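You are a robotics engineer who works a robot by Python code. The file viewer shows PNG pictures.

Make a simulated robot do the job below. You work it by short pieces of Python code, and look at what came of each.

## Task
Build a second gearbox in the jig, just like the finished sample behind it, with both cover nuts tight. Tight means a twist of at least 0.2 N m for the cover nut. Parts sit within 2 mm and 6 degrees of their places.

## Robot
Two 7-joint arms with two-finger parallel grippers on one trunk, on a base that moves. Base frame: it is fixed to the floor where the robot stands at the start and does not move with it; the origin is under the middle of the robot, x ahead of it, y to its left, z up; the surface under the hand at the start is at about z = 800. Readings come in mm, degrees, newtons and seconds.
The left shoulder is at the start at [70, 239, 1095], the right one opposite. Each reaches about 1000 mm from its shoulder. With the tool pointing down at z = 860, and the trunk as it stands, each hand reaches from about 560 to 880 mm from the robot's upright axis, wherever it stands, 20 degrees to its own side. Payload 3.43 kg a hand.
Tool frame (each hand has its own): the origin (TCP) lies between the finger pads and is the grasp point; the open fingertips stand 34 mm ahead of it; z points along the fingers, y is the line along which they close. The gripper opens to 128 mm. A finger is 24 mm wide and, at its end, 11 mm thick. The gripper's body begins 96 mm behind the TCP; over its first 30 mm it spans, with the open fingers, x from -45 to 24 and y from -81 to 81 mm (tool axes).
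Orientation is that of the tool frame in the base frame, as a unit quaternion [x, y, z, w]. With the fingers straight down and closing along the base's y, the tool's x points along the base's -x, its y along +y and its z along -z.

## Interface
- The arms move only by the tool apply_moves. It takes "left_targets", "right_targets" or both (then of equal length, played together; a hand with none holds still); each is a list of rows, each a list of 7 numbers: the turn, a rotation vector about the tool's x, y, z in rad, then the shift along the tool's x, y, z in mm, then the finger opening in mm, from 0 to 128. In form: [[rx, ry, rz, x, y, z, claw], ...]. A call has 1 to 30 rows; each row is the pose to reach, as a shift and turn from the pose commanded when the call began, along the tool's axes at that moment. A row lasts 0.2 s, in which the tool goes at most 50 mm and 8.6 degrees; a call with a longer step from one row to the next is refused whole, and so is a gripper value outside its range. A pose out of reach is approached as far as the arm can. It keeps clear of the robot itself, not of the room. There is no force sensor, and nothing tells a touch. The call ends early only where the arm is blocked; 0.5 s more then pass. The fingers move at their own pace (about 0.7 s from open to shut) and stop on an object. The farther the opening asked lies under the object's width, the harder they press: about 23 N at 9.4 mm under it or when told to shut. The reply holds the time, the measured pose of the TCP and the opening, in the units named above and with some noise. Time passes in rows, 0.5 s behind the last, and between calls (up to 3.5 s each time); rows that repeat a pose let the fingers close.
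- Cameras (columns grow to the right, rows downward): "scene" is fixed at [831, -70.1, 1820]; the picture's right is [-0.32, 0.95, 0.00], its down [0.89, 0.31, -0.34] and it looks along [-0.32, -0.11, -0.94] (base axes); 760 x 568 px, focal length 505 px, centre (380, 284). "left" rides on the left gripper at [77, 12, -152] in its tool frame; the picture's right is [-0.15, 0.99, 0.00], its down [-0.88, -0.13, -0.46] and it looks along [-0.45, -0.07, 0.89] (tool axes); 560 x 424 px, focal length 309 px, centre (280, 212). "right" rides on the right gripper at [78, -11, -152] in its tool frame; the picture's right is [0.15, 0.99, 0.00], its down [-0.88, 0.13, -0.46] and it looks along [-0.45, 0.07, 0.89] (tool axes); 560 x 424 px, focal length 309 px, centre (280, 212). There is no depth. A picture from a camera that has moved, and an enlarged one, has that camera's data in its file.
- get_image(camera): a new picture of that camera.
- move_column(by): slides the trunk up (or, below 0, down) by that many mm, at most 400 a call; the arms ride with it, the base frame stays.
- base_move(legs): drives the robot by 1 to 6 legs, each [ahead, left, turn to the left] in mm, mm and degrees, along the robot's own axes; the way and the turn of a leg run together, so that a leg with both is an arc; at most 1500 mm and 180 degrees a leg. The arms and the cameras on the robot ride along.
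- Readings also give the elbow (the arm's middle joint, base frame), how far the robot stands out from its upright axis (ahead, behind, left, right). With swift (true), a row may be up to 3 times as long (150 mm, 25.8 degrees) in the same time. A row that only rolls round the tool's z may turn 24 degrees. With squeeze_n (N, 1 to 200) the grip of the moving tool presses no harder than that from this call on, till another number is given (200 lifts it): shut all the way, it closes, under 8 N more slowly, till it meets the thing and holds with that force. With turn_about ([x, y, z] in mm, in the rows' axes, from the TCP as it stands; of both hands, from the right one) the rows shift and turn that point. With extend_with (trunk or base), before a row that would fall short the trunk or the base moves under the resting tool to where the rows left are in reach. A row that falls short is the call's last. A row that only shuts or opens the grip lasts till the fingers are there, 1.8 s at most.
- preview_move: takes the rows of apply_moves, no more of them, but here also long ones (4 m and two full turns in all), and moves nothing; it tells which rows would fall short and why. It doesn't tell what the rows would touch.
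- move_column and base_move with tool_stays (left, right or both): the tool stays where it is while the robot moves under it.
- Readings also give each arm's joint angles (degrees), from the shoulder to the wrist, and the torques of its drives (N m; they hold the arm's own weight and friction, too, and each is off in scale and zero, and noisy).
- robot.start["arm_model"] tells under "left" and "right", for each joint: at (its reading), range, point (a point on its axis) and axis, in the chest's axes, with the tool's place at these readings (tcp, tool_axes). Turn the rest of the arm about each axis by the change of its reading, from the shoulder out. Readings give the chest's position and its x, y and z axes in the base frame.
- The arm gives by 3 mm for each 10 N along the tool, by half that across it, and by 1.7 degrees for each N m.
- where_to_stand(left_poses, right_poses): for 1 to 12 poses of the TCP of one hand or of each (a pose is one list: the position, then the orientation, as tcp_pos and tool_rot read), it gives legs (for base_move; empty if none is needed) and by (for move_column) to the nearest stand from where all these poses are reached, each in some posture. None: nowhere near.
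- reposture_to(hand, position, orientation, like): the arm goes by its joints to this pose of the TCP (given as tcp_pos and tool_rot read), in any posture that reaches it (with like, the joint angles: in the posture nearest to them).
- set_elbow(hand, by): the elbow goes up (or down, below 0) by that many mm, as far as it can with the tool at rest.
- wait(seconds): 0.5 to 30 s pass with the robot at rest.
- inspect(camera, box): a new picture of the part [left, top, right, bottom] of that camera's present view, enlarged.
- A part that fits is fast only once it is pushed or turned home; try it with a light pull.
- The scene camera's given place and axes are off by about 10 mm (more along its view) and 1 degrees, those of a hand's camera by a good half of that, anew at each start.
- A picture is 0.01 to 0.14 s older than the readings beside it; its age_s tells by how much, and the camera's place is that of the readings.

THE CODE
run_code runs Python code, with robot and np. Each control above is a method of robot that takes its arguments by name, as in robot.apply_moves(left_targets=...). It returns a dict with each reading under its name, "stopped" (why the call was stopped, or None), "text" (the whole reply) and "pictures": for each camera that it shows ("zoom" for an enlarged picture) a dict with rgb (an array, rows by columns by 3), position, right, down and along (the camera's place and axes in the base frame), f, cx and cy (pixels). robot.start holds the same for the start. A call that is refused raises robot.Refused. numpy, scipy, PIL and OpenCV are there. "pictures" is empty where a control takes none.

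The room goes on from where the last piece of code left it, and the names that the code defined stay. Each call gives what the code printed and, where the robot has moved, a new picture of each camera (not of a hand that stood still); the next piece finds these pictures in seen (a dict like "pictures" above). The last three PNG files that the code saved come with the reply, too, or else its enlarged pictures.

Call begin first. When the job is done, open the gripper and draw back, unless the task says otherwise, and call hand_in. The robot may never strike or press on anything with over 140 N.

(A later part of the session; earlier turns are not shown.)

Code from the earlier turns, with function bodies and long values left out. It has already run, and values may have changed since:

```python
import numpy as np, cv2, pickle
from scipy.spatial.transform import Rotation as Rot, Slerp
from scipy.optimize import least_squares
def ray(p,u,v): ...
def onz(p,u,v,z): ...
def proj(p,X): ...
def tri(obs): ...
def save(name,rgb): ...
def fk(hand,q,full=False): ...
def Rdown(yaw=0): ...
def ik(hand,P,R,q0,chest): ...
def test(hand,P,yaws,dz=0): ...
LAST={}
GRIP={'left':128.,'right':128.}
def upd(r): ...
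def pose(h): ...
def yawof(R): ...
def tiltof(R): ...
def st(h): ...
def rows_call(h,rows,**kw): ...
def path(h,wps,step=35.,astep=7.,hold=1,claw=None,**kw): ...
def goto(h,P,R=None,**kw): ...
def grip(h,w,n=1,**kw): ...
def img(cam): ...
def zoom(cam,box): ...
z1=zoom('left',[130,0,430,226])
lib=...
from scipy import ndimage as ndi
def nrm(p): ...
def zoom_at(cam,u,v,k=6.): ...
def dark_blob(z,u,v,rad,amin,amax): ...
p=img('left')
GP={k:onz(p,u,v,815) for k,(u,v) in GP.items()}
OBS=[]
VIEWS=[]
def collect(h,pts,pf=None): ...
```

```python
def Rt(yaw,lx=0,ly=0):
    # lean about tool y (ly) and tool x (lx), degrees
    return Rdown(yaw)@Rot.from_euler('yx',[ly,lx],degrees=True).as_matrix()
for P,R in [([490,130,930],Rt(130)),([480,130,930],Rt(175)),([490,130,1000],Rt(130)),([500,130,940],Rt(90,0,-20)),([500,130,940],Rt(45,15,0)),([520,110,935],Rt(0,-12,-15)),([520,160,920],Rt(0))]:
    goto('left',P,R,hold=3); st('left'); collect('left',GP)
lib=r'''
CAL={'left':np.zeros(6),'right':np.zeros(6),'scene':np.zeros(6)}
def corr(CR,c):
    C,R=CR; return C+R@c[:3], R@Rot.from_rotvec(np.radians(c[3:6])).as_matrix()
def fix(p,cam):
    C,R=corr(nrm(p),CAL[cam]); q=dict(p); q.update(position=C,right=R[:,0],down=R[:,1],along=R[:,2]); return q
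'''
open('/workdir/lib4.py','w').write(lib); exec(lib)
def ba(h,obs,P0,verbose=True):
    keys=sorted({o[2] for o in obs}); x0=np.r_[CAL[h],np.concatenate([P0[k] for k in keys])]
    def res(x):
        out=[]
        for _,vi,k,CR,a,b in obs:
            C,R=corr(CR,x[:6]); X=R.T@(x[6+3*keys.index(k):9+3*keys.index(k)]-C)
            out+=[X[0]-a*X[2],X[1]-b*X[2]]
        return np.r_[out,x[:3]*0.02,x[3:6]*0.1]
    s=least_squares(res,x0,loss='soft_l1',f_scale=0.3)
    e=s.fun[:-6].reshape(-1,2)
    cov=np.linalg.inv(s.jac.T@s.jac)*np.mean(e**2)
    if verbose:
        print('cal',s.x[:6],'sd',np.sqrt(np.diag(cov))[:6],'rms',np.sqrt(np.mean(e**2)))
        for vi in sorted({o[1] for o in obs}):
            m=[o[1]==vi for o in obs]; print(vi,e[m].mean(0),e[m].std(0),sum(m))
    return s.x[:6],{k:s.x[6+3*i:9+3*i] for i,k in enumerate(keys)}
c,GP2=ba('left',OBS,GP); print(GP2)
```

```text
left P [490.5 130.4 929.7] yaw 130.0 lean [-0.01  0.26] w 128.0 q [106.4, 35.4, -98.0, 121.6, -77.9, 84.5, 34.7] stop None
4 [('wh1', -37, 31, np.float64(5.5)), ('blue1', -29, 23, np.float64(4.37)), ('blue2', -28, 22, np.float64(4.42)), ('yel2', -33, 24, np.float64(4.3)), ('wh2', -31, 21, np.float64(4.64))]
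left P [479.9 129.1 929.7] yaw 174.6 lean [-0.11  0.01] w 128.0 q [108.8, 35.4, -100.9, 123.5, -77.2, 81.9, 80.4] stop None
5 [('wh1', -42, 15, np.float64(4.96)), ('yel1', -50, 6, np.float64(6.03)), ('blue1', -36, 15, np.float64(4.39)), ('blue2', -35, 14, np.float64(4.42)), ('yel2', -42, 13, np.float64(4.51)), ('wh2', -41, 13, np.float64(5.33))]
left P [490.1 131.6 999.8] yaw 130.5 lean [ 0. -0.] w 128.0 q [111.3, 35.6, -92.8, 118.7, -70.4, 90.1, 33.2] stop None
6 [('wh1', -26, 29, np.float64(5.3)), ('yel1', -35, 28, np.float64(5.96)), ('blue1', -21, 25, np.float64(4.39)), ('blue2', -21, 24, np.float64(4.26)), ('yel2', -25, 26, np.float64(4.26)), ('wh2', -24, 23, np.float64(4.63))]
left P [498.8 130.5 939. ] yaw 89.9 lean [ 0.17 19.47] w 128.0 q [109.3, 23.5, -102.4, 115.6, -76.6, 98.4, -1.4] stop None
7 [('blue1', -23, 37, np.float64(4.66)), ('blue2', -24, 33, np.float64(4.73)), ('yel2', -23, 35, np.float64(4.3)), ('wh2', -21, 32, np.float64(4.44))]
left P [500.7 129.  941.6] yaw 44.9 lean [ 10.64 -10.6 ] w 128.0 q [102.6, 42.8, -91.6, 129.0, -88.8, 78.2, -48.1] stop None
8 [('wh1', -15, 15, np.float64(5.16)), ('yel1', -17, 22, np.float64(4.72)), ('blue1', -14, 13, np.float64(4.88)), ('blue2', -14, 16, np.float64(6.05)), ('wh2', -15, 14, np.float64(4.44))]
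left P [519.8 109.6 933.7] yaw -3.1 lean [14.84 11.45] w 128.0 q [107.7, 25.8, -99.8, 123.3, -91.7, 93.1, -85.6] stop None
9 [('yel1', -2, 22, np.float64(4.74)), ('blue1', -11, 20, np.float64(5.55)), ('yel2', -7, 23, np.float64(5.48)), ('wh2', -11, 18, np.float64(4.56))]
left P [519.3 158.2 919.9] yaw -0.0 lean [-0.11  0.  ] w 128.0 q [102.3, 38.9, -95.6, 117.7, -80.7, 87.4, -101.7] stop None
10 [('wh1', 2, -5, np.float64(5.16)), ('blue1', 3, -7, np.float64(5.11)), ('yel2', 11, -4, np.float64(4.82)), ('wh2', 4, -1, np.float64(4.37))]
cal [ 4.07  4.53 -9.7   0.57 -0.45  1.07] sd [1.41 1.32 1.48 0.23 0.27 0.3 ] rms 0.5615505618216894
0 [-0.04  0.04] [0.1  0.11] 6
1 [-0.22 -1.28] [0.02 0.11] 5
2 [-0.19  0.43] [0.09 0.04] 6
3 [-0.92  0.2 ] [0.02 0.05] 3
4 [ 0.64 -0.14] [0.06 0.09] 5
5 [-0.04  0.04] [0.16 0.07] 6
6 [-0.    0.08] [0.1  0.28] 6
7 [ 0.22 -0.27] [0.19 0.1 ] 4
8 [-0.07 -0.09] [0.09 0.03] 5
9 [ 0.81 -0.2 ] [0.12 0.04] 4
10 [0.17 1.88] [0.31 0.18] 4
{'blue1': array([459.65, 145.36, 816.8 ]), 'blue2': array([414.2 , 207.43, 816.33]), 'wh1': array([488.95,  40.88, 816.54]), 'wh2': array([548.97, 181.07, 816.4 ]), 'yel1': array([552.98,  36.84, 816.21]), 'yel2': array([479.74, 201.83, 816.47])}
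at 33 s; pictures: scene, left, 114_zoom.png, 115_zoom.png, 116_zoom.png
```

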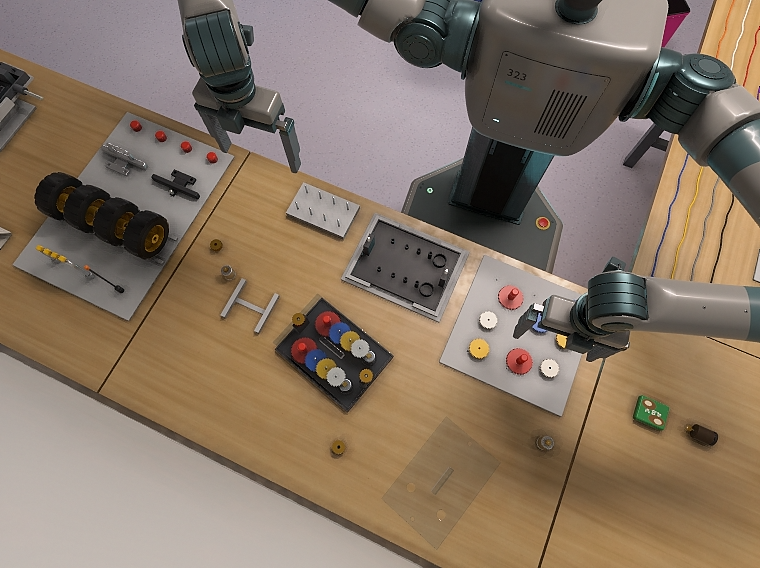

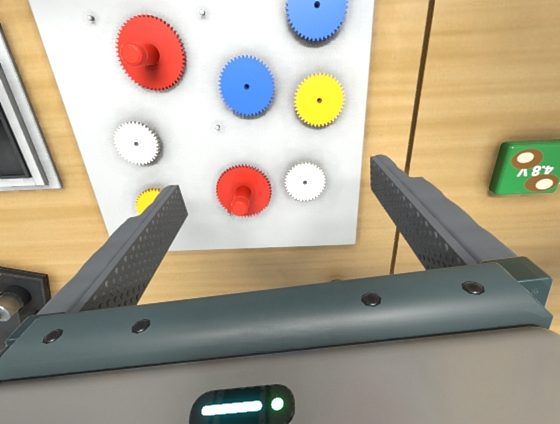

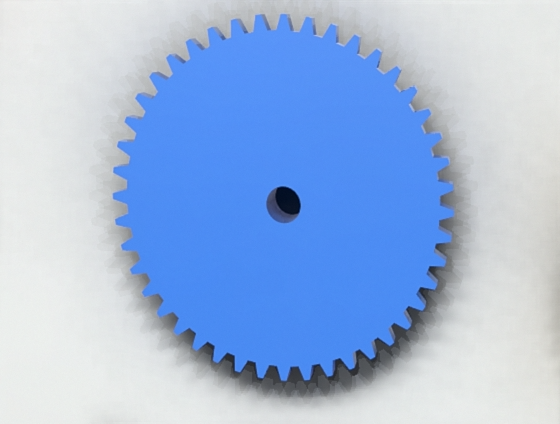

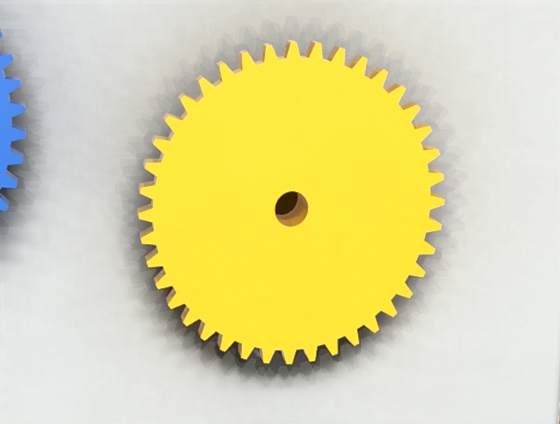

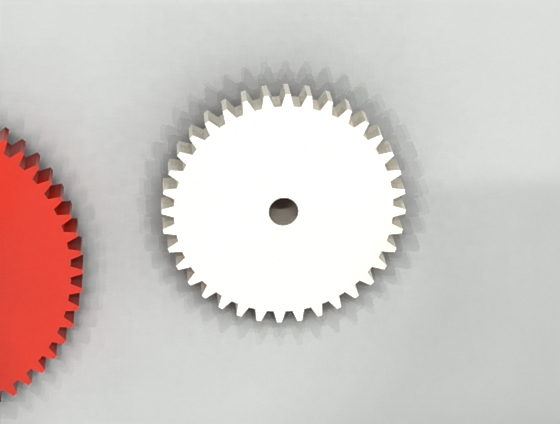

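```python
CAL['left']=c; GP=GP2
def locate(h,X):
    p=fix(img(h),h); u,v=proj(p,X); z=fix(zoom_at(h,u,v),h); uz,vz=proj(z,X); sc=z['f']/np.linalg.norm(X-p['position'])
    b=dark_blob(z,uz,vz,13*sc,2*sc*sc,40*sc*sc)
    return onz(z,b[0],b[1],X[2]),z,b
def wstep(h,d,n=2,rv=(0,0,0),claw=None,**kw):
    P,R=pose(h); s=R.T@np.array(d,float); c=GRIP[h] if claw is None else claw
    return rows_call(h,[list(np.array(rv)*(i+1)/n)+list(s*(i+1)/n)+[c] for i in range(n)],**kw)
P00=pose('left')[0]; X0,_,_=locate('left',GP['wh2']); cmd=np.zeros(3)
for d in [[0,0,0]]+[[.5,0,0]]*4+[[-.5,0,0]]*6+[[0,.5,0]]*4+[[0,-.5,0]]*6+[[0,0,-5],[0,0,-5],[0,0,5],[0,0,5]]:
    wstep('left',d); cmd+=d
    X,z,b=locate('left',GP['wh2']); P,R=pose('left')
    print('cmd',cmd,'read',P-P00,'seen err',(X0-X)[:2],'lean',tiltof(R))
```

```text
cmd [0. 0. 0.] read [0.  0.3 0. ] seen err [0.07 0.01] lean [-0.11  0.11]
cmd [0.5 0.  0. ] read [0.1 0.3 0.1] seen err [-0.07 -0.07] lean [-0.11  0.11]
cmd [1. 0. 0.] read [1.7 1.8 0.1] seen err [0.04 0.02] lean [-0.11  0.11]
cmd [1.5 0.  0. ] read [ 1.6  1.1 -0.1] seen err [-1.07  0.38] lean [-0.11  0.11]
cmd [2. 0. 0.] read [2.1 1.3 0.1] seen err [-0.8   0.85] lean [-0.11  0.11]
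cmd [1.5 0.  0. ] read [2.5 0.7 1. ] seen err [-0.74  0.9 ] lean [-0.11  0.11]
cmd [1. 0. 0.] read [2.2 0.5 1.2] seen err [-0.8   0.91] lean [-0.11  0.11]
cmd [0.5 0.  0. ] read [2.  0.8 0.6] seen err [-0.82 -0.6 ] lean [-0.11  0.11]
cmd [0. 0. 0.] read [1.4 1.7 2.2] seen err [-1.21  0.22] lean [-0.11  0.11]
cmd [-0.5  0.   0. ] read [1.4 1.8 2.4] seen err [-1.32  0.29] lean [-0.11  0.11]
cmd [-1.  0.  0.] read [0.9 1.5 2.1] seen err [-1.27  0.29] lean [-0.11  0.11]
cmd [-1.   0.5  0. ] read [1.  2.7 1.5] seen err [0.28 0.68] lean [-0.11  0.11]
cmd [-1.  1.  0.] read [0.7 2.  3.1] seen err [-1.73 -0.5 ] lean [-0.11  0.11]
cmd [-1.   1.5  0. ] read [-0.1  2.7  2.3] seen err [-1.88  0.37] lean [-0.11  0.11]
cmd [-1.  2.  0.] read [0.  2.8 2.4] seen err [-1.86  0.48] lean [-0.11  0.11]
cmd [-1.   1.5  0. ] read [0.  2.7 2.3] seen err [-1.78  0.46] lean [-0.11  0.11]
cmd [-1.  1.  0.] read [0.8 1.7 2.5] seen err [-0.38  0.41] lean [-0.11  0.11]
cmd [-1.   0.5  0. ] read [0.8 1.7 2.6] seen err [-0.42  0.41] lean [-0.11  0.11]
cmd [-1.  0.  0.] read [0.6 1.5 2. ] seen err [-0.95 -0.74] lean [-0.11  0.11]
cmd [-1.  -0.5  0. ] read [-0.4  2.8  1.8] seen err [-0.95 -0.74] lean [-0.11  0.11]
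cmd [-1. -1.  0.] read [-0.7  2.6  2.1] seen err [-0.94 -0.64] lean [-0.11  0.11]
cmd [-1. -1. -5.] read [-0.4  0.9 -3.4] seen err [-0.37  0.2 ] lean [-0.11  0.11]
cmd [ -1.  -1. -10.] read [-0.4  2.1 -9.3] seen err [-2.09  1.01] lean [-0.11  0.11]
cmd [-1. -1. -5.] read [-0.8  1.8 -2.9] seen err [-2.78  1.44] lean [-0.11  0.11]
cmd [-1. -1.  0.] read [0.5 2.3 0.5] seen err [-0.23  0.82] lean [-0.11  0.11]
at 48 s; pictures: scene, 188_zoom.png, 191_zoom.png, 194_zoom.png
```

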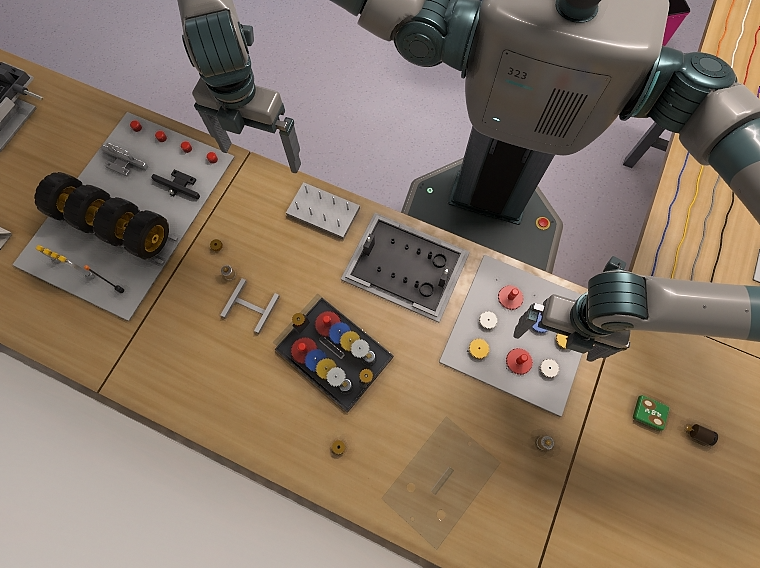

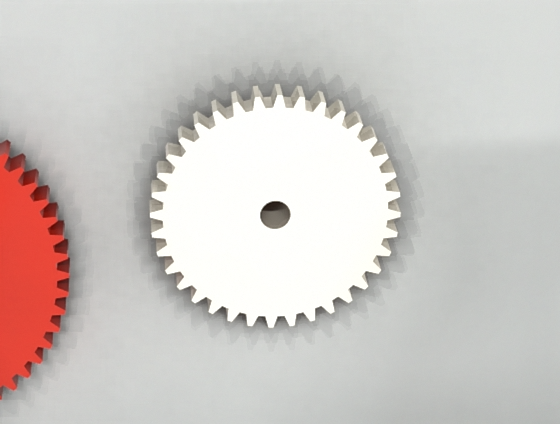

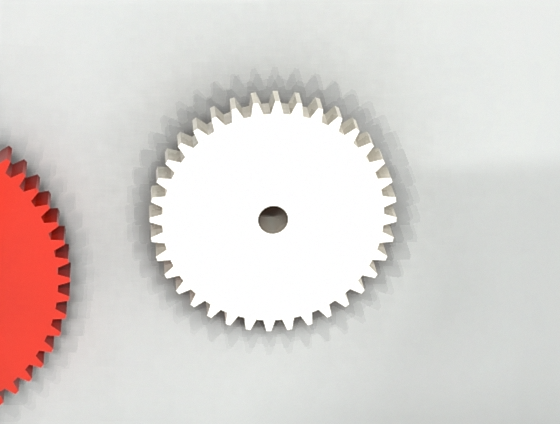

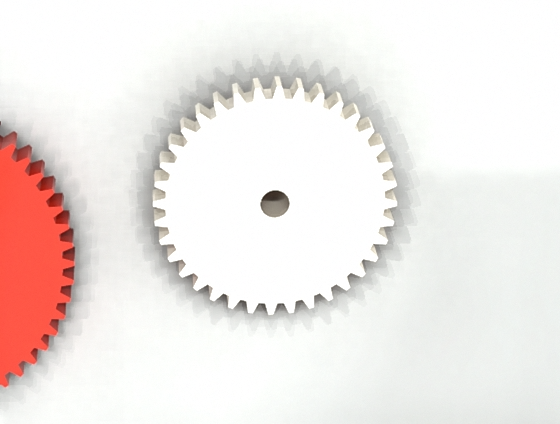

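```python
X0,z0,b0=locate('left',GP['wh2']); C0,R0=nrm(z0); cmd=np.zeros(3); P00=pose('left')[0]
def truepos(z,b,dz):
    d=R0@np.array([(b[0]-z['cx'])/z['f'],(b[1]-z['cy'])/z['f'],1.])
    return (X0-d*(X0[2]-C0[2]-dz)/d[2]-C0)[:2]
for d in [[0,0,0]]+[[.5,0,0]]*4+[[-.5,0,0]]*6+[[0,.5,0]]*4+[[0,-.5,0]]*6+[[0,0,-5],[0,0,-5],[0,0,5],[0,0,5]]:
    wstep('left',d); cmd+=d
    X,z,b=locate('left',GP['wh2']); P,R=pose('left'); C,Rc=nrm(z)
    print('cmd',cmd,'true',truepos(z,b,cmd[2]),'read',P-P00,'pic',C-C0,np.degrees(Rot.from_matrix(Rc@R0.T).as_rotvec()),LAST['left_joint angles'])
```

```text
cmd [0. 0. 0.] true [-0.08 -0.19] read [-0.2 -0.2  0.4] pic [-0.2 -0.2  0.4] [-0.    0.01 -0.01] [102.4, 38.9, -96.0, 118.0, -80.9, 87.1, -101.5]
cmd [0.5 0.  0. ] true [ 0.41 -0.15] read [ 0.6 -1.   0.7] pic [ 0.49 -0.79  0.9 ] [-0.03  0.01  0.14] [102.4, 38.9, -96.0, 117.9, -80.9, 87.1, -101.6]
cmd [1. 0. 0.] true [ 0.94 -0.09] read [ 1.  -1.5  0.5] pic [2.  1.2 0.7] [-0.01  0.02  0.07] [102.3, 38.9, -96.0, 117.8, -80.9, 87.1, -101.7]
cmd [1.5 0.  0. ] true [ 0.86 -0.16] read [ 0.9 -1.6  0.4] pic [1.9 1.  0.6] [-0.    0.03  0.07] [102.3, 38.9, -96.0, 117.8, -80.9, 87.1, -101.7]
cmd [2. 0. 0.] true [ 0.85 -0.32] read [ 0.9 -1.7  0.7] pic [1.9 1.  0.9] [-0.01  0.01  0.06] [102.3, 38.8, -96.0, 117.8, -80.9, 87.1, -101.7]
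cmd [1.5 0.  0. ] true [ 1.62 -0.23] read [ 1.5 -1.6  0.9] pic [2.4 1.  1.2] [-0.01  0.01  0.07] [102.3, 38.8, -96.0, 117.7, -80.9, 87.2, -101.8]
cmd [1. 0. 0.] true [ 1.57 -0.27] read [ 1.4 -1.7  0.9] pic [2.4 1.  1.1] [-0.    0.01  0.07] [102.3, 38.8, -96.0, 117.7, -80.9, 87.2, -101.8]
cmd [0.5 0.  0. ] true [ 0.79 -0.06] read [ 0.6 -1.3  0.6] pic [1.5 1.3 0.8] [-0.01  0.01  0.04] [102.3, 38.9, -96.0, 117.9, -80.9, 87.1, -101.7]
cmd [0. 0. 0.] true [-0.56 -0.16] read [ 0.2 -0.9  1.5] pic [-0.02 -0.2   1.2 ] [-0.01 -0.07  0.14] [102.3, 38.9, -96.0, 118.1, -80.9, 87.1, -101.5]
cmd [-0.5  0.   0. ] true [-0.72 -0.33] read [ 0.1 -1.   1.6] pic [-0.12 -0.3   1.3 ] [-0.01 -0.08  0.15] [102.3, 38.9, -96.0, 118.1, -80.9, 87.1, -101.4]
cmd [-1.  0.  0.] true [-0.69 -0.33] read [ 0.1 -1.1  1.6] pic [-0.02 -0.3   1.3 ] [-0.01 -0.07  0.16] [102.3, 38.9, -96.0, 118.1, -80.9, 87.1, -101.4]
cmd [-1.   0.5  0. ] true [-0.64  0.13] read [-0.8 -0.3  1.2] pic [-0.1  -0.59  1.69] [-0.07  0.06  0.09] [102.4, 39.0, -95.9, 118.1, -80.9, 87.2, -101.5]
cmd [-1.  1.  0.] true [-0.39  0.46] read [-0.6 -0.1  1.3] pic [ 0.   -0.39  1.79] [-0.07  0.05  0.1 ] [102.4, 39.0, -95.9, 118.1, -80.8, 87.2, -101.5]
cmd [-1.   1.5  0. ] true [-0.42  0.51] read [-0.7  0.   1.3] pic [ 0.   -0.39  1.8 ] [-0.07  0.05  0.1 ] [102.4, 39.0, -95.9, 118.1, -80.8, 87.2, -101.5]
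cmd [-1.  2.  0.] true [-0.88  0.99] read [-1.2 -0.6  0.5] pic [-1.39  1.9   0.8 ] [0.01 0.07 0.09] [102.4, 39.1, -95.9, 118.2, -80.8, 87.2, -101.5]
cmd [-1.   1.5  0. ] true [-1.22  0.38] read [-2.3 -0.1  0. ] pic [-0.8  -0.39  2.5 ] [-0.04  0.02  0.1 ] [102.3, 39.0, -95.9, 118.2, -80.9, 87.2, -101.4]
cmd [-1.  1.  0.] true [-1.29  0.04] read [-2.2 -0.3 -0.2] pic [-0.7  -0.49  2.3 ] [-0.04  0.02  0.11] [102.3, 39.0, -95.9, 118.2, -80.9, 87.2, -101.4]
cmd [-1.   0.5  0. ] true [-1.33  0.  ] read [-2.3 -0.3 -0.2] pic [-0.7  -0.59  2.3 ] [-0.05  0.02  0.1 ] [102.3, 39.0, -95.9, 118.2, -80.9, 87.2, -101.4]
cmd [-1.  0.  0.] true [-1.31  0.04] read [-2.3 -0.3 -0.2] pic [-0.7  -0.49  2.3 ] [-0.04  0.02  0.11] [102.3, 39.0, -95.9, 118.2, -80.9, 87.2, -101.4]
cmd [-1.  -0.5  0. ] true [-1.26 -0.99] read [-1.9 -1.3  1.6] pic [-0.49  0.62  0.89] [-0.1   0.06  0.05] [102.3, 38.8, -95.9, 118.2, -80.9, 87.2, -101.3]
cmd [-1. -1.  0.] true [-1.64 -1.34] read [-2.2 -1.6  1.1] pic [-0.69  0.42  0.39] [-0.11  0.06  0.06] [102.3, 38.8, -95.9, 118.2, -80.9, 87.1, -101.2]
cmd [-1. -1. -5.] true [-1.33 -0.74] read [-1.5 -1.3 -4.8] pic [-0.79  0.   -4.  ] [-0.01  0.05  0.04] [101.8, 38.9, -96.1, 118.3, -81.5, 86.9, -101.2]
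cmd [ -1.  -1. -10.] true [-1.08 -1.07] read [-2.2 -1.  -9.7] pic [-0.31 -1.1  -7.9 ] [ 0.   -0.02  0.14] [101.3, 38.8, -96.3, 118.4, -82.0, 86.6, -101.1]
cmd [-1. -1. -5.] true [-2.16 -1.43] read [-1.9 -1.2 -5.5] pic [-0.89 -2.5  -4.5 ] [-0.02  0.06  0.02] [101.6, 38.8, -96.0, 118.4, -81.6, 86.9, -101.1]
cmd [-1. -1.  0.] true [-1.27 -1.49] read [-1.1 -2.   0. ] pic [-0.61 -0.49  0.59] [-0.08 -0.05  0.08] [102.0, 38.8, -95.7, 118.2, -81.0, 87.3, -101.2]
at 63 s; pictures: scene, 266_zoom.png, 269_zoom.png, 272_zoom.png
```

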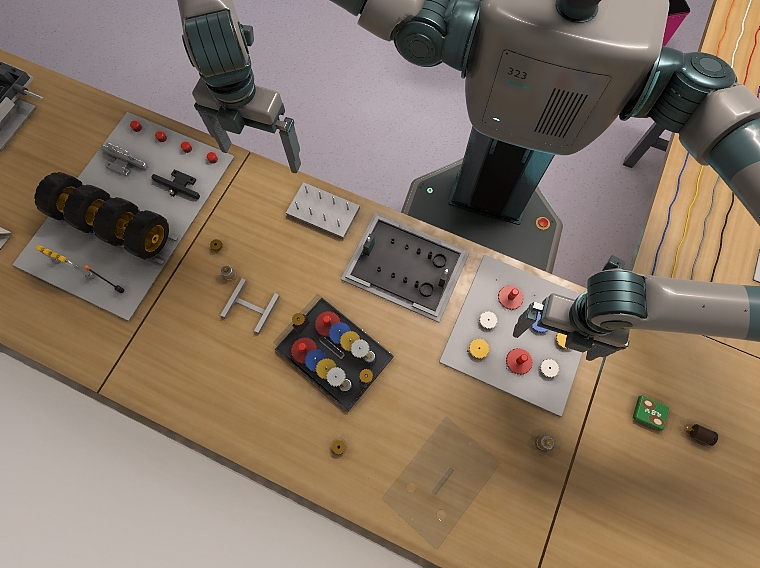

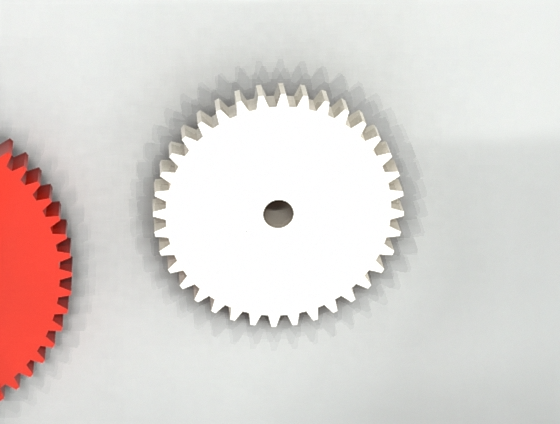

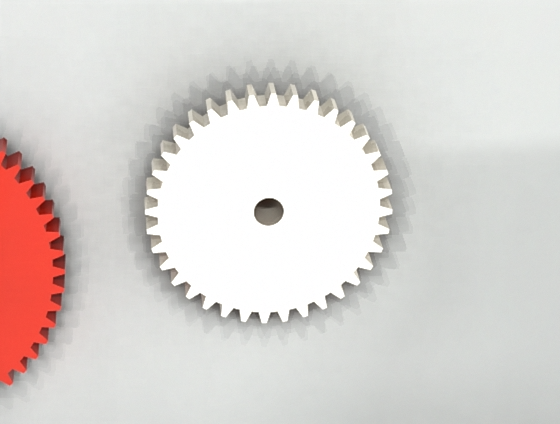

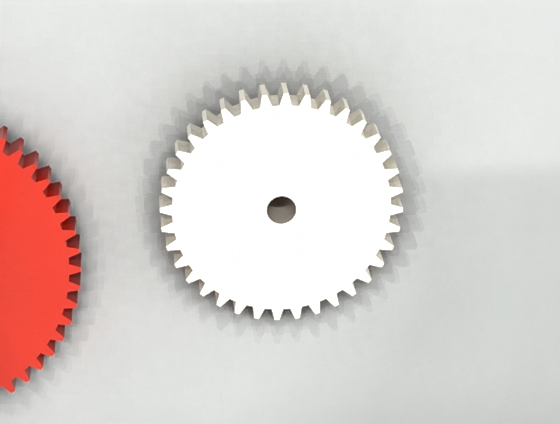

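```python
lib=r'''
def ba2(h,obs,P0,views,verbose=True,fixcal=False):
    keys=sorted({o[2] for o in obs}); vis=sorted({o[1] for o in obs}); nk=len(keys)
    # mean nominal mount from readings
    x0=np.r_[CAL[h],np.concatenate([P0[k] for k in keys]),np.zeros(6*len(vis))]
    off={}
    for vi in vis:
        p,(P,R)=views[vi]; C,Rc=nrm(p); Rtool=Rc@MR[h].T
        off[vi]=(P+Rtool@MT[h])-C
    def res(x):
        out=[]; V=x[6+3*nk:].reshape(-1,6); cams={}
        for _,vi,k,CR,a,b in obs:
            if vi not in cams:
                d=V[vis.index(vi)]; C,R=corr(CR,x[:6]); cams[vi]=(C+d[:3],Rot.from_rotvec(np.radians(d[3:])).as_matrix()@R)
            C,R=cams[vi]; j=keys.index(k); X=R.T@(x[6+3*j:9+3*j]-C)
            out+=[(X[0]-a*X[2])/0.08,(X[1]-b*X[2])/0.08]
        pr=[np.r_[(V[i,:3]-off[vi]/2)/0.5,V[i,3:]/0.06] for i,vi in enumerate(vis)]
        return np.r_[out,np.concatenate(pr),((x[:6]-CAL[h])/0.001 if fixcal else np.r_[x[:3]/6,x[3:6]/0.8])]
    s=least_squares(res,x0,loss='soft_l1',f_scale=2.)
    n=2*len(obs); cov=np.linalg.inv(s.jac.T@s.jac)
    if verbose:
        print('cal',s.x[:6],'sd',np.sqrt(np.diag(cov))[:6],'img rms mm',0.08*np.sqrt(np.mean(s.fun[:n]**2)),'prior rms',np.sqrt(np.mean(s.fun[n:-6].reshape(-1,6)**2,0)))
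    return s.x[:6],{k:s.x[6+3*i:9+3*i] for i,k in enumerate(keys)},s
'''
open('/workdir/lib5.py','w').write(lib); exec(lib)
Ts=[];Rs=[]
for p,(P,R) in VIEWS:
    C,Rc=nrm(p); Ts.append(R.T@(C-P)); Rs.append(R.T@Rc)
MT={'left':np.mean(Ts,0)}; MR={'left':Rot.from_matrix(Rs).mean().as_matrix()}
print(MT,np.std(Ts,0),np.round(MR['left'].T,4).tolist())
c,GP2,s=ba2('left',OBS,GP,VIEWS); print(GP2); CAL['left']=c; GP=GP2
print('true cam in tool',MT['left']+MR['left']@c[:3])
r=path('left',[([500,130,950],Rdown(0)),([440,-150,950],Rdown(0)),([440,-150,905],Rdown(0))]); st('left')
z1=zoom('left',[160,40,400,222])
```

```text
{'left': array([  77.53,   11.71, -152.85])} [0.59 0.98 0.71] [[-0.1459, 0.9893, -0.0007], [-0.8806, -0.1302, -0.4556], [-0.4509, -0.0658, 0.8902]]
cal [ 3.32  2.25 -7.75  0.22 -0.1   0.35] sd [0.5  0.69 1.61 0.06 0.14 0.22] img rms mm 0.014704083971620912 prior rms [1.   0.54 0.31 0.34 0.44 0.39]
{'blue1': array([459.64, 144.64, 817.58]), 'blue2': array([413.86, 205.13, 817.64]), 'wh1': array([490.14,  41.65, 817.43]), 'wh2': array([547.5 , 181.12, 817.59]), 'yel1': array([553.37,  38.74, 817.58]), 'yel2': array([478.72, 200.73, 817.56])}
true cam in tool [  78.56   15.21 -160.77]
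left P [ 440.2 -150.5  907. ] yaw 0.0 lean [-0.11  0.11] w 128.0 q [103.0, -3.2, -95.4, 102.2, -78.7, 81.4, -75.9] stop None
at 66 s; pictures: scene, left, 275_zoom.png
```

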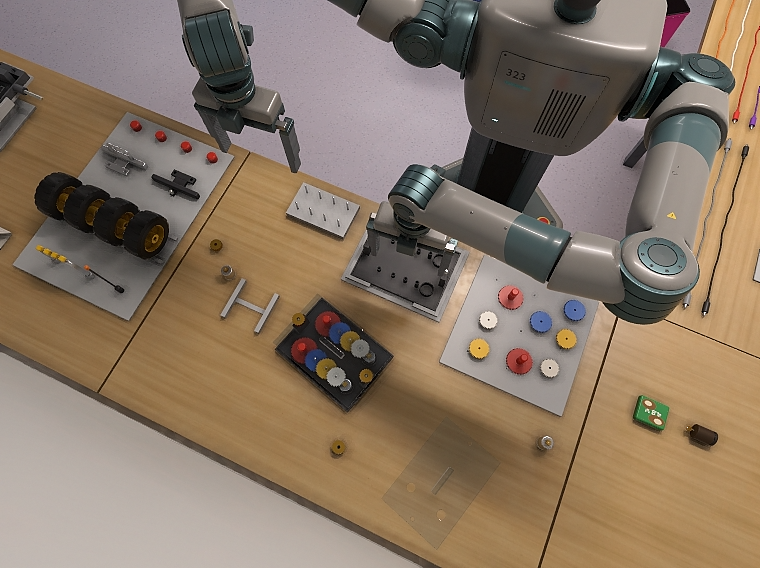

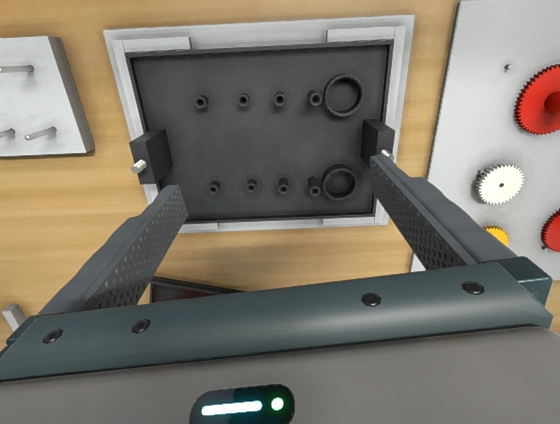

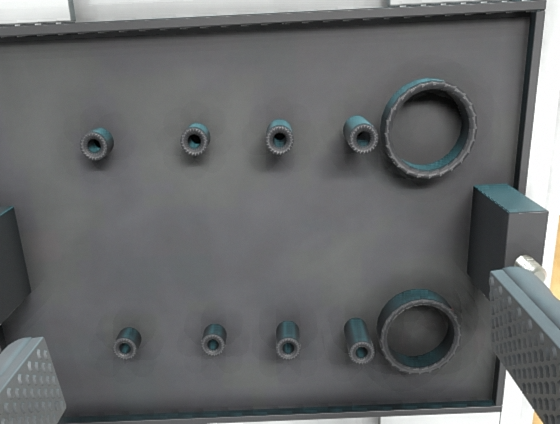

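```python
lib=r'''
def mosaic(ims,cols,name,size=None):
    ims=[np.asarray(i).astype(np.uint8) for i in ims]
    if size: ims=[cv2.resize(i,size,interpolation=cv2.INTER_CUBIC) for i in ims]
    while len(ims)%cols: ims.append(np.zeros_like(ims[0]))
    save(name,np.vstack([np.hstack(ims[i:i+cols]) for i in range(0,len(ims),cols)]))
def rectify(z,X,half,res=0.05,R=None):
    """top view on plane through X; picture right=+y, down=+x (or axes of R)"""
    n=int(round(half/res)); g=np.arange(-n,n+1)*res
    A,B=np.meshgrid(g,g,indexing='ij')
    ex,ey=(np.array([1.,0,0]),np.array([0,1.,0])) if R is None else (R[:,0],R[:,1])
    uv=proj(z,np.array(X)+A[...,None]*ex+B[...,None]*ey)-0.5
    return cv2.remap(z['rgb'],uv[...,0].astype(np.float32),uv[...,1].astype(np.float32),cv2.INTER_CUBIC)
def stretch(a,lo=1,hi=99):
    a=a.astype(float); l,h=np.percentile(a,[lo,hi]); return np.clip((a-l)/(h-l+1e-6)*255,0,255).astype(np.uint8)
def zX(h,X,p,k=6.):
    u,v=proj(p,X); return fix(zoom_at(h,u,v,k),h)
'''
open('/workdir/lib6.py','w').write(lib); exec(lib)
p=fix(img('left'),'left')
px={'A0':(201,102),'A1':(243.5,100),'A2':(280,100),'A3':(315,99),'B0':(214,189),'B1':(251.5,187),'B2':(283.5,189),'B3':(314.5,191.5)}
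JP={k:onz(p,u,v,815+5*int(k[1])) for k,(u,v) in px.items()}; print(JP)
ims=[]
for k,X in JP.items():
    z=zX('left',X,p); ims.append(stretch(rectify(z,X,8,0.06)))
mosaic(ims,4,'m.png')
```

```text
{'A0': array([ 381.79, -200.52,  815.  ]), 'A1': array([ 384.8 , -167.21,  820.  ]), 'A2': array([ 388.36, -139.93,  825.  ]), 'A3': array([ 390.91, -114.75,  830.  ]), 'B0': array([ 453.87, -208.46,  815.  ]), 'B1': array([ 455.07, -174.82,  820.  ]), 'B2': array([ 459.  , -147.74,  825.  ]), 'B3': array([ 463.05, -122.44,  830.  ])}
at 66 s; pictures: m.png
```

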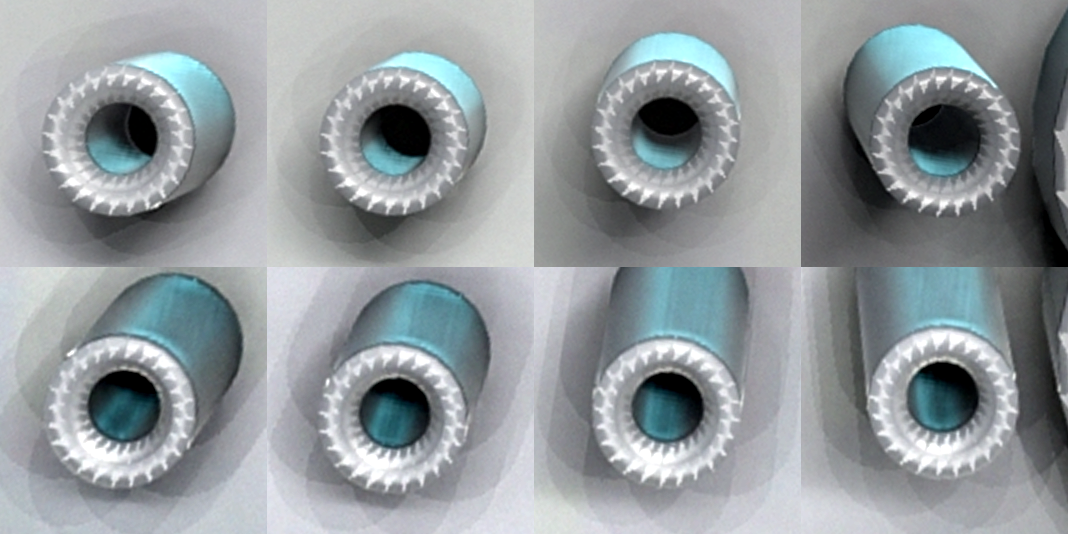

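```python
lib=r'''
from scipy.signal import fftconvolve
def circle(z,X,r,search=3.,sign=1,ch=None,res=0.06,arc=None,R=None,tol=0.45,dbg=None):
    """finds a circle of radius r near X on its plane; sign 1: darker inside, -1: brighter inside, 0: any"""
    half=r+search+1; im=rectify(z,X,half,res,R); n=im.shape[0]//2
    g=im.astype(float).mean(2) if ch is None else (ch(im.astype(float)) if callable(ch) else im[...,ch].astype(float))
    gy=ndi.gaussian_filter(g,1.5,order=(1,0)); gx=ndi.gaussian_filter(g,1.5,order=(0,1))
    mag=np.hypot(gx,gy); sat=np.percentile(mag,93)+1e-6; w=1/np.maximum(mag,sat); nx,ny=gx*w,gy*w
    m=int(r/res)+6; yy,xx=np.mgrid[-m:m+1,-m:m+1]; rr=np.hypot(xx,yy)+1e-9; th=np.arctan2(yy,xx)
    K=np.exp(-0.5*((rr-r/res)/1.8)**2)
    if arc is not None: K=K*arc(th)
    cc=lambda a,k: fftconvolve(a,k[::-1,::-1],mode='same')
    if sign: sc=sign*(cc(nx,K*xx/rr)+cc(ny,K*yy/rr))
    else: sc=cc(nx*nx-ny*ny,K*np.cos(2*th))+cc(2*nx*ny,K*np.sin(2*th))
    sc/=K.sum()
    Y,Xg=np.mgrid[:2*n+1,:2*n+1]; sc[np.hypot(Y-n,Xg-n)*res>search]=-9
    cy,cx=np.unravel_index(np.argmax(sc),sc.shape); score=sc[cy,cx]; c=np.array([cx,cy,r/res],float)
    an=np.linspace(-np.pi,np.pi,120,endpoint=False)
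    if arc is not None: an=an[arc(an)>0]
    for it,tl in enumerate([tol,tol*0.6]):
        t=np.arange(-tl,tl+1e-9,res/4)/res
        px=c[0]+(c[2]+t[None])*np.cos(an)[:,None]; py=c[1]+(c[2]+t[None])*np.sin(an)[:,None]
        d=ndi.map_coordinates(gx,[py,px],order=1)*np.cos(an)[:,None]+ndi.map_coordinates(gy,[py,px],order=1)*np.sin(an)[:,None]
        d=d*sign if sign else abs(d)
        j=d.argmax(1); I=np.arange(len(an)); ok=(j>0)&(j<len(t)-1)&(d[I,j]>0.25*np.median(d[I,j]))
        ex_,ey_=px[I,j][ok],py[I,j][ok]
        if ok.sum()<10: break
        c=least_squares(lambda c:np.r_[np.hypot(ex_-c[0],ey_-c[1])-c[2],(c[2]-r/res)*(0.1 if arc is None else 2)],c,loss='cauchy',f_scale=1.).x
    inl=np.mean(abs(np.hypot(ex_-c[0],ey_-c[1])-c[2])<max(1.5,0.09/res))*ok.mean() if ok.sum()>=10 else 0
    ex,ey=(np.array([1.,0,0]),np.array([0,1.,0])) if R is None else (R[:,0],R[:,1])
    P=np.array(X,float)+(c[1]-n)*res*ex+(c[0]-n)*res*ey
    if dbg is not None:
        o=stretch(im).copy(); cv2.circle(o,(int(c[0]*16),int(c[1]*16)),int(c[2]*16),(0,255,0),1,cv2.LINE_AA,4); dbg.append(o)
    return P,c[2]*res,score,inl
def addobs(L,h,vi,k,zraw,z,P):
    u,v=proj(z,P); L.append((h,vi,k,nrm(zraw),(u-z['cx'])/z['f'],(v-z['cy'])/z['f']))
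def finger_mask(h,X,p):
    """True where the ray to X is clear of fingers and body"""
    C,Rc=nrm(p); Rtool=Rc@Rot.from_rotvec(np.radians(-CAL[h][3:])).as_matrix()@MR[h].T
    ct=MT[h]+MR[h]@CAL[h][:3]; xt=ct+Rtool.T@(np.array(X)-C); w=LAST[h+'_gripper_width']/2
    for s in np.linspace(0.05,1,80):
        q=ct+(xt-ct)*s
        if abs(q[0])<15 and w-3<abs(q[1])<w+22 and -96<q[2]<36: return False
        if q[0]<26 and q[2]<-90: return False
    u,v=proj(p,X); return 10<u<550 and 10<v<290
'''
open('/workdir/lib7.py','w').write(lib); exec(lib)
JOBS=[]
def survey(h,pts,L,r=2.1,search=4,dbg=None,**kw):
    praw=img(h); p=fix(praw,h); vi=len(VIEWS); VIEWS.append((praw,pose(h))); out=[]
    for k,X in pts.items():
        if not finger_mask(h,X,p): continue
        u,v=proj(p,X); zr=zoom_at(h,u,v); z=fix(zr,h)
        P,rr,sc,inl=circle(z,X,r,search,dbg=dbg,**kw)
        out.append('%s(%.1f,%.1f r%.2f s%.2f i%.2f)'%(k,*(P-X)[:2],rr,sc,inl))
        if inl>0.55 and sc>0.4: addobs(L,h,vi,k,zr,z,P)
    print(vi,' '.join(out))
dbg=[]
survey('left',JP,JOBS,ch=0,dbg=dbg)
for P,R in [([420,-160,915],Rt(45)),([425,-150,915],Rt(90)),([425,-160,915],Rt(135)),([410,-160,915],Rt(179))]:
    goto('left',P,R,hold=2); st('left'); survey('left',JP,JOBS,ch=0,dbg=dbg)
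mosaic(dbg,8,'m.png',(150,150))
```

```text
11 A0(0.4,-0.7 r2.22 s0.58 i0.97) A1(0.4,-0.3 r2.18 s0.68 i0.95) A2(0.1,-0.1 r2.21 s0.52 i0.97) A3(0.5,0.6 r2.22 s0.44 i0.85) B0(0.4,-0.6 r2.18 s0.78 i1.00) B1(0.8,-0.4 r2.15 s0.85 i1.00) B2(0.5,0.0 r2.15 s0.85 i0.99) B3(-0.2,0.5 r2.16 s0.84 i1.00)
left P [ 420.4 -160.6  913.6] yaw 45.1 lean [-0.11 -0.04] w 128.0 q [107.1, -5.1, -97.4, 103.4, -75.3, 77.7, -29.1] stop None
12 A0(1.2,0.3 r2.11 s0.55 i0.60) A1(2.4,-0.4 r2.16 s0.72 i0.91) A2(2.1,0.3 r2.18 s0.62 i0.86) A3(2.5,1.4 r2.17 s0.68 i0.94) B0(2.7,0.5 r2.19 s0.75 i1.00) B1(3.1,-0.6 r2.15 s0.86 i1.00) B2(2.8,0.3 r2.15 s0.86 i1.00) B3(2.2,1.2 r2.16 s0.85 i1.00)
left P [ 424.3 -148.9  916.2] yaw 90.1 lean [0.16 0.  ] w 128.0 q [110.6, -4.1, -100.6, 104.6, -72.8, 73.8, 14.4] stop None
13 A0(2.1,1.8 r2.21 s0.57 i0.92) A1(3.2,0.5 r2.14 s0.80 i0.97) A2(2.6,1.4 r2.17 s0.65 i0.98) A3(2.8,2.7 r2.17 s0.71 i0.96) B0(2.7,1.7 r2.22 s0.58 i0.94) B1(4.1,0.3 r2.17 s0.66 i0.98) B2(3.5,1.3 r2.17 s0.77 i0.90) B3(2.6,2.5 r2.17 s0.78 i0.93)
left P [ 425.2 -161.8  913.2] yaw 134.6 lean [-0.27  0.24] w 128.0 q [114.4, -6.8, -105.1, 102.3, -68.5, 68.6, 56.3] stop None
14 A0(-0.9,0.4 r2.20 s0.48 i0.93) A1(1.3,-0.9 r2.14 s0.60 i0.97) A2(0.3,0.0 r2.16 s0.59 i0.96) A3(0.0,1.4 r2.16 s0.63 i0.97) B0(-0.4,0.6 r2.21 s0.62 i0.94) B1(2.2,-0.9 r2.16 s0.71 i0.94) B2(1.2,0.2 r2.17 s0.70 i0.97) B3(-0.1,1.4 r2.17 s0.70 i1.00)
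left P [ 408.8 -158.6  915.7] yaw 179.4 lean [ 0.34 -0.35] w 128.0 q [121.7, -8.5, -110.2, 105.5, -63.1, 60.2, 100.5] stop None
15 A0(-0.4,0.4 r2.19 s0.59 i1.00) A1(2.1,0.1 r2.13 s0.65 i1.00) A2(1.0,0.7 r2.16 s0.51 i0.99) A3(0.7,1.6 r2.17 s0.51 i0.97) B0(-0.1,0.4 r2.20 s0.65 i0.96) B1(2.9,-0.1 r2.16 s0.69 i0.89) B2(1.8,0.7 r2.18 s0.59 i0.89) B3(0.5,1.5 r2.20 s0.54 i0.94)
at 74 s; pictures: scene, left, m.png
```

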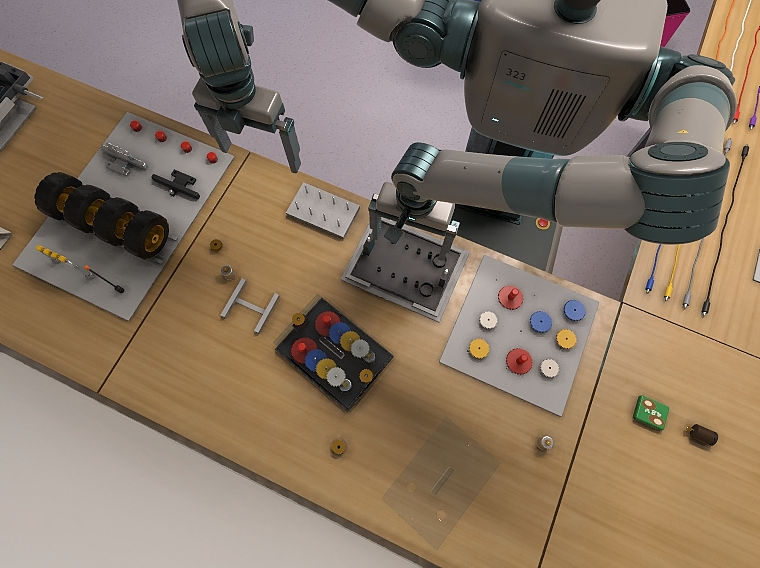

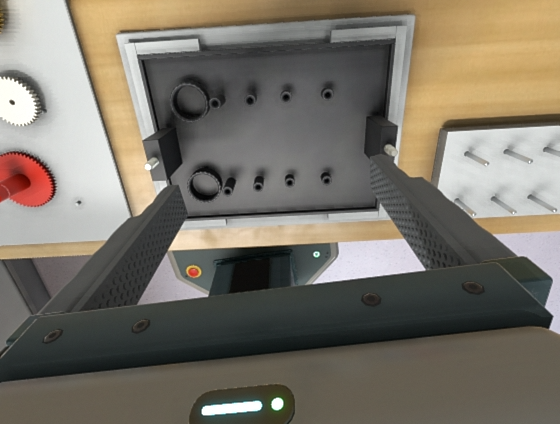

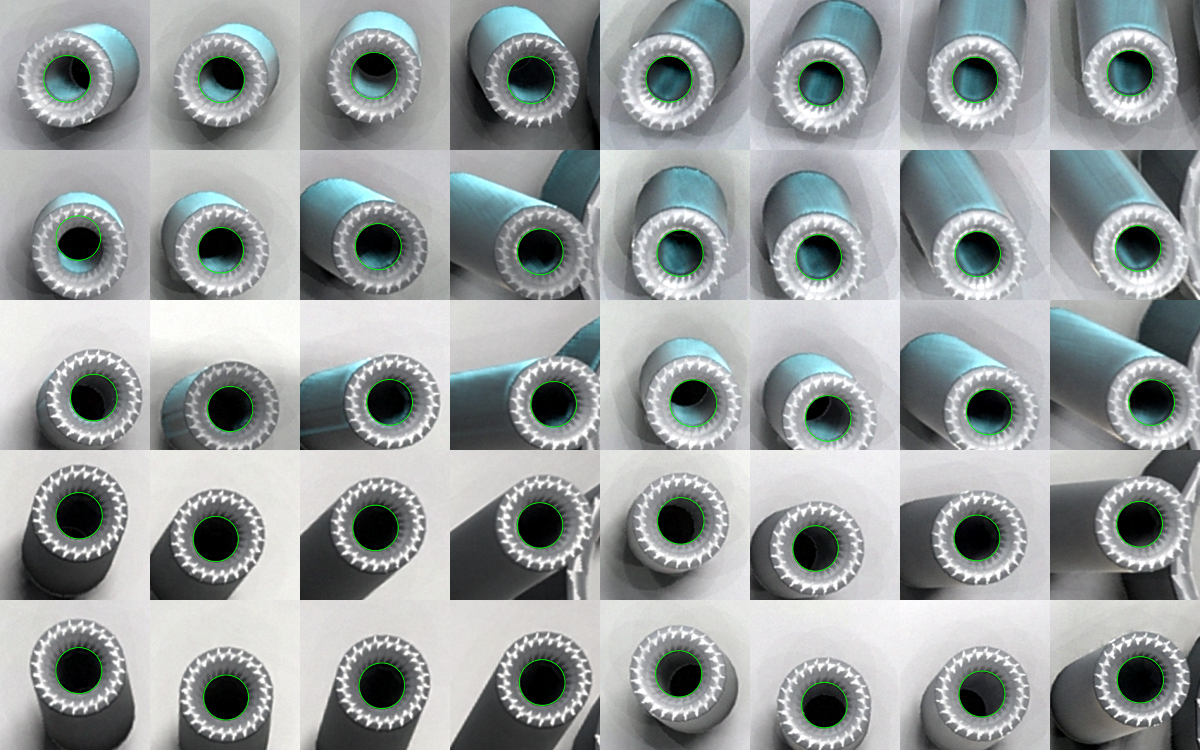

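```python
JOBS=[o for o in JOBS if not(o[1]==12 and o[2]=='A0')]
c,PP,s=ba2('left',OBS+JOBS,{**GP,**JP},VIEWS); CAL['left']=c
JP={k:PP[k] for k in JP}; GP={k:PP[k] for k in GP}
for P,R in [([425,-160,925],Rt(135,0,-15)),([425,-150,930],Rt(90,0,-22)),([425,-150,930],Rt(90,12,0)),([425,-150,985],Rt(45)),([430,-160,925],Rt(0,0,-15)),([440,-160,925],Rt(0,-12,10)),([440,-160,915],Rt(-45))]:
    goto('left',P,R,hold=2); st('left'); survey('left',JP,JOBS,ch=0,search=2.5)
CAL0=CAL['left'].copy()
c,PP,s=ba2('left',OBS+JOBS,{**GP,**JP},VIEWS); CAL['left']=c
JP={k:PP[k] for k in JP}; GP={k:PP[k] for k in GP}
print(JP);print(GP);print('true cam in tool',MT['left']+MR['left']@c[:3])
for r_ in 'AB': print([np.linalg.norm((JP[r_+str(i+1)]-JP[r_+str(i)])[:2]) for i in range(3)])
print([JP['B%d'%i]-JP['A%d'%i] for i in range(4)])
```

```text
cal [ 3.25  2.09 -8.01  0.18 -0.07  0.32] sd [0.45 0.68 1.59 0.06 0.13 0.22] img rms mm 0.015043969472970964 prior rms [0.9  0.57 0.39 0.32 0.43 0.49]
left P [ 425.5 -159.7  925.1] yaw 134.8 lean [-10.46  10.63] w 128.0 q [110.6, -10.9, -103.2, 89.0, -57.3, 84.2, 47.2] stop None
16 A0(-0.1,1.3 r2.15 s0.49 i0.98) A1(-0.1,1.3 r2.13 s0.55 i1.00) A2(-0.1,1.2 r2.13 s0.57 i0.99) A3(-0.1,1.2 r2.14 s0.62 i0.93) B0(-0.3,1.3 r2.16 s0.53 i0.97) B1(-0.3,1.3 r2.15 s0.58 i0.94) B2(-0.3,1.2 r2.14 s0.65 i0.97) B3(-0.3,1.1 r2.13 s0.68 i0.97)
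left P [ 426.5 -150.4  928.6] yaw 89.9 lean [ 0.17 21.32] w 128.0 q [110.1, -15.7, -100.8, 89.4, -66.2, 96.1, 10.1] stop None
17 A0(0.2,-0.2 r2.15 s0.55 i0.97) A1(0.1,-0.4 r2.13 s0.70 i1.00) A2(0.1,-0.6 r2.13 s0.74 i0.99) A3(0.1,-0.8 r2.12 s0.73 i0.96) B0(-0.3,-0.1 r2.15 s0.72 i0.98) B1(-0.3,-0.3 r2.13 s0.78 i0.97) B2(-0.4,-0.6 r2.12 s0.83 i0.95) B3(-0.4,-0.8 r2.13 s0.83 i1.00)
left P [ 423.8 -150.8  930.6] yaw 90.1 lean [11.53  0.25] w 128.0 q [112.7, -5.7, -98.6, 110.2, -83.0, 77.4, 24.5] stop None
18 A0(0.9,-0.9 r2.14 s0.69 i0.96) A1(0.9,-1.2 r2.12 s0.79 i1.00) A2(0.8,-1.5 r2.12 s0.74 i0.97) A3(0.8,-1.7 r2.12 s0.72 i0.97) B0(0.3,-0.9 r2.13 s0.82 i1.00) B1(0.3,-1.1 r2.12 s0.86 i1.00) B2(0.3,-1.4 r2.12 s0.88 i0.97) B3(0.2,-1.6 r2.12 s0.86 i1.00)
left P [ 423.8 -149.5  984.5] yaw 45.2 lean [ 0.41 -0.08] w 128.0 q [109.0, -2.6, -88.8, 102.3, -72.0, 86.3, -30.4] stop None
19 A0(1.0,-0.5 r2.15 s0.79 i1.00) A1(1.0,-0.5 r2.13 s0.83 i1.00) A2(1.0,-0.5 r2.16 s0.70 i0.98) A3(1.1,-0.5 r2.15 s0.69 i0.93) B0(1.0,-0.6 r2.14 s0.85 i0.98) B1(1.1,-0.6 r2.14 s0.85 i1.00) B2(1.1,-0.6 r2.14 s0.88 i1.00) B3(1.2,-0.6 r2.14 s0.85 i1.00)
left P [ 431.5 -160.   926.2] yaw -0.2 lean [14.89 -0.03] w 128.0 q [107.2, -6.6, -94.7, 109.7, -89.8, 84.6, -63.9] stop None
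20 A0(-0.3,-0.1 r2.16 s0.74 i1.00) A1(-0.3,-0.2 r2.16 s0.78 i1.00) A2(-0.2,-0.2 r2.17 s0.69 i1.00) A3(-0.2,-0.3 r2.16 s0.70 i1.00) B0(-0.4,-0.2 r2.15 s0.84 i0.99) B1(-0.3,-0.3 r2.14 s0.85 i1.00) B2(-0.3,-0.3 r2.14 s0.85 i1.00) B3(-0.2,-0.4 r2.14 s0.86 i1.00)
left P [ 439.1 -159.9  925.3] yaw 2.2 lean [-10.22  11.7 ] w 128.0 q [101.0, -10.1, -92.9, 86.3, -67.6, 96.6, -82.9] stop None
21 A0(-0.9,0.5 r2.16 s0.71 i0.92) A1(-0.9,0.6 r2.14 s0.80 i1.00) A2(-0.9,0.6 r2.17 s0.61 i0.87) A3(-0.9,0.6 r2.17 s0.61 i0.97) B0(-0.7,0.6 r2.15 s0.82 i1.00) B1(-0.8,0.6 r2.15 s0.82 i1.00) B2(-0.8,0.6 r2.15 s0.80 i1.00) B3(-0.8,0.7 r2.15 s0.81 i1.00)
left P [ 440.1 -162.   915.1] yaw -44.9 lean [0.26 0.02] w 128.0 q [97.7, -4.1, -89.2, 100.9, -82.8, 88.8, -120.0] stop None
22 A0(0.4,-0.6 r2.16 s0.72 i0.97) A1(0.4,-0.7 r2.16 s0.66 i0.88) A2(0.5,-0.8 r2.19 s0.45 i0.82) A3(0.5,-0.9 r2.17 s0.49 i0.74) B0(0.2,-0.7 r2.14 s0.86 i0.99) B1(0.2,-0.8 r2.15 s0.79 i1.00) B2(0.2,-0.9 r2.16 s0.78 i1.00) B3(0.3,-1.0 r2.16 s0.75 i1.00)
cal [ 3.28  2.43 -8.82  0.17 -0.06  0.31] sd [0.37 0.46 1.16 0.04 0.11 0.17] img rms mm 0.01500921602245153 prior rms [0.8  0.72 0.7  0.36 0.39 0.57]
{'A0': array([ 383.59, -200.21,  820.99]), 'A1': array([ 387.13, -167.65,  820.99]), 'A2': array([ 390.12, -140.02,  827.45]), 'A3': array([ 392.89, -114.36,  833.89]), 'B0': array([ 454.65, -207.92,  821.  ]), 'B1': array([ 458.18, -175.35,  821.  ]), 'B2': array([ 461.18, -147.72,  827.43]), 'B3': array([ 463.97, -122.06,  833.87])}
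{'blue1': array([459.48, 144.68, 818.03]), 'blue2': array([413.55, 205.24, 818.18]), 'wh1': array([490.14,  41.47, 817.84]), 'wh2': array([547.51, 181.3 , 818.08]), 'yel1': array([553.51,  38.62, 818.04]), 'yel2': array([478.55, 200.9 , 818.06])}
true cam in tool [  78.89   15.22 -161.81]
[np.float64(32.75127515645383), np.float64(27.795895951936174), np.float64(25.81121487731962)]
[np.float64(32.755562384365014), np.float64(27.798659082666948), np.float64(25.80782451078109)]
[array([71.06, -7.71,  0.01]), array([71.05, -7.7 ,  0.01]), array([71.06, -7.7 , -0.03]), array([71.08, -7.71, -0.02])]
at 87 s; pictures: scene, left, 403_zoom.png, 404_zoom.png, 405_zoom.png
```

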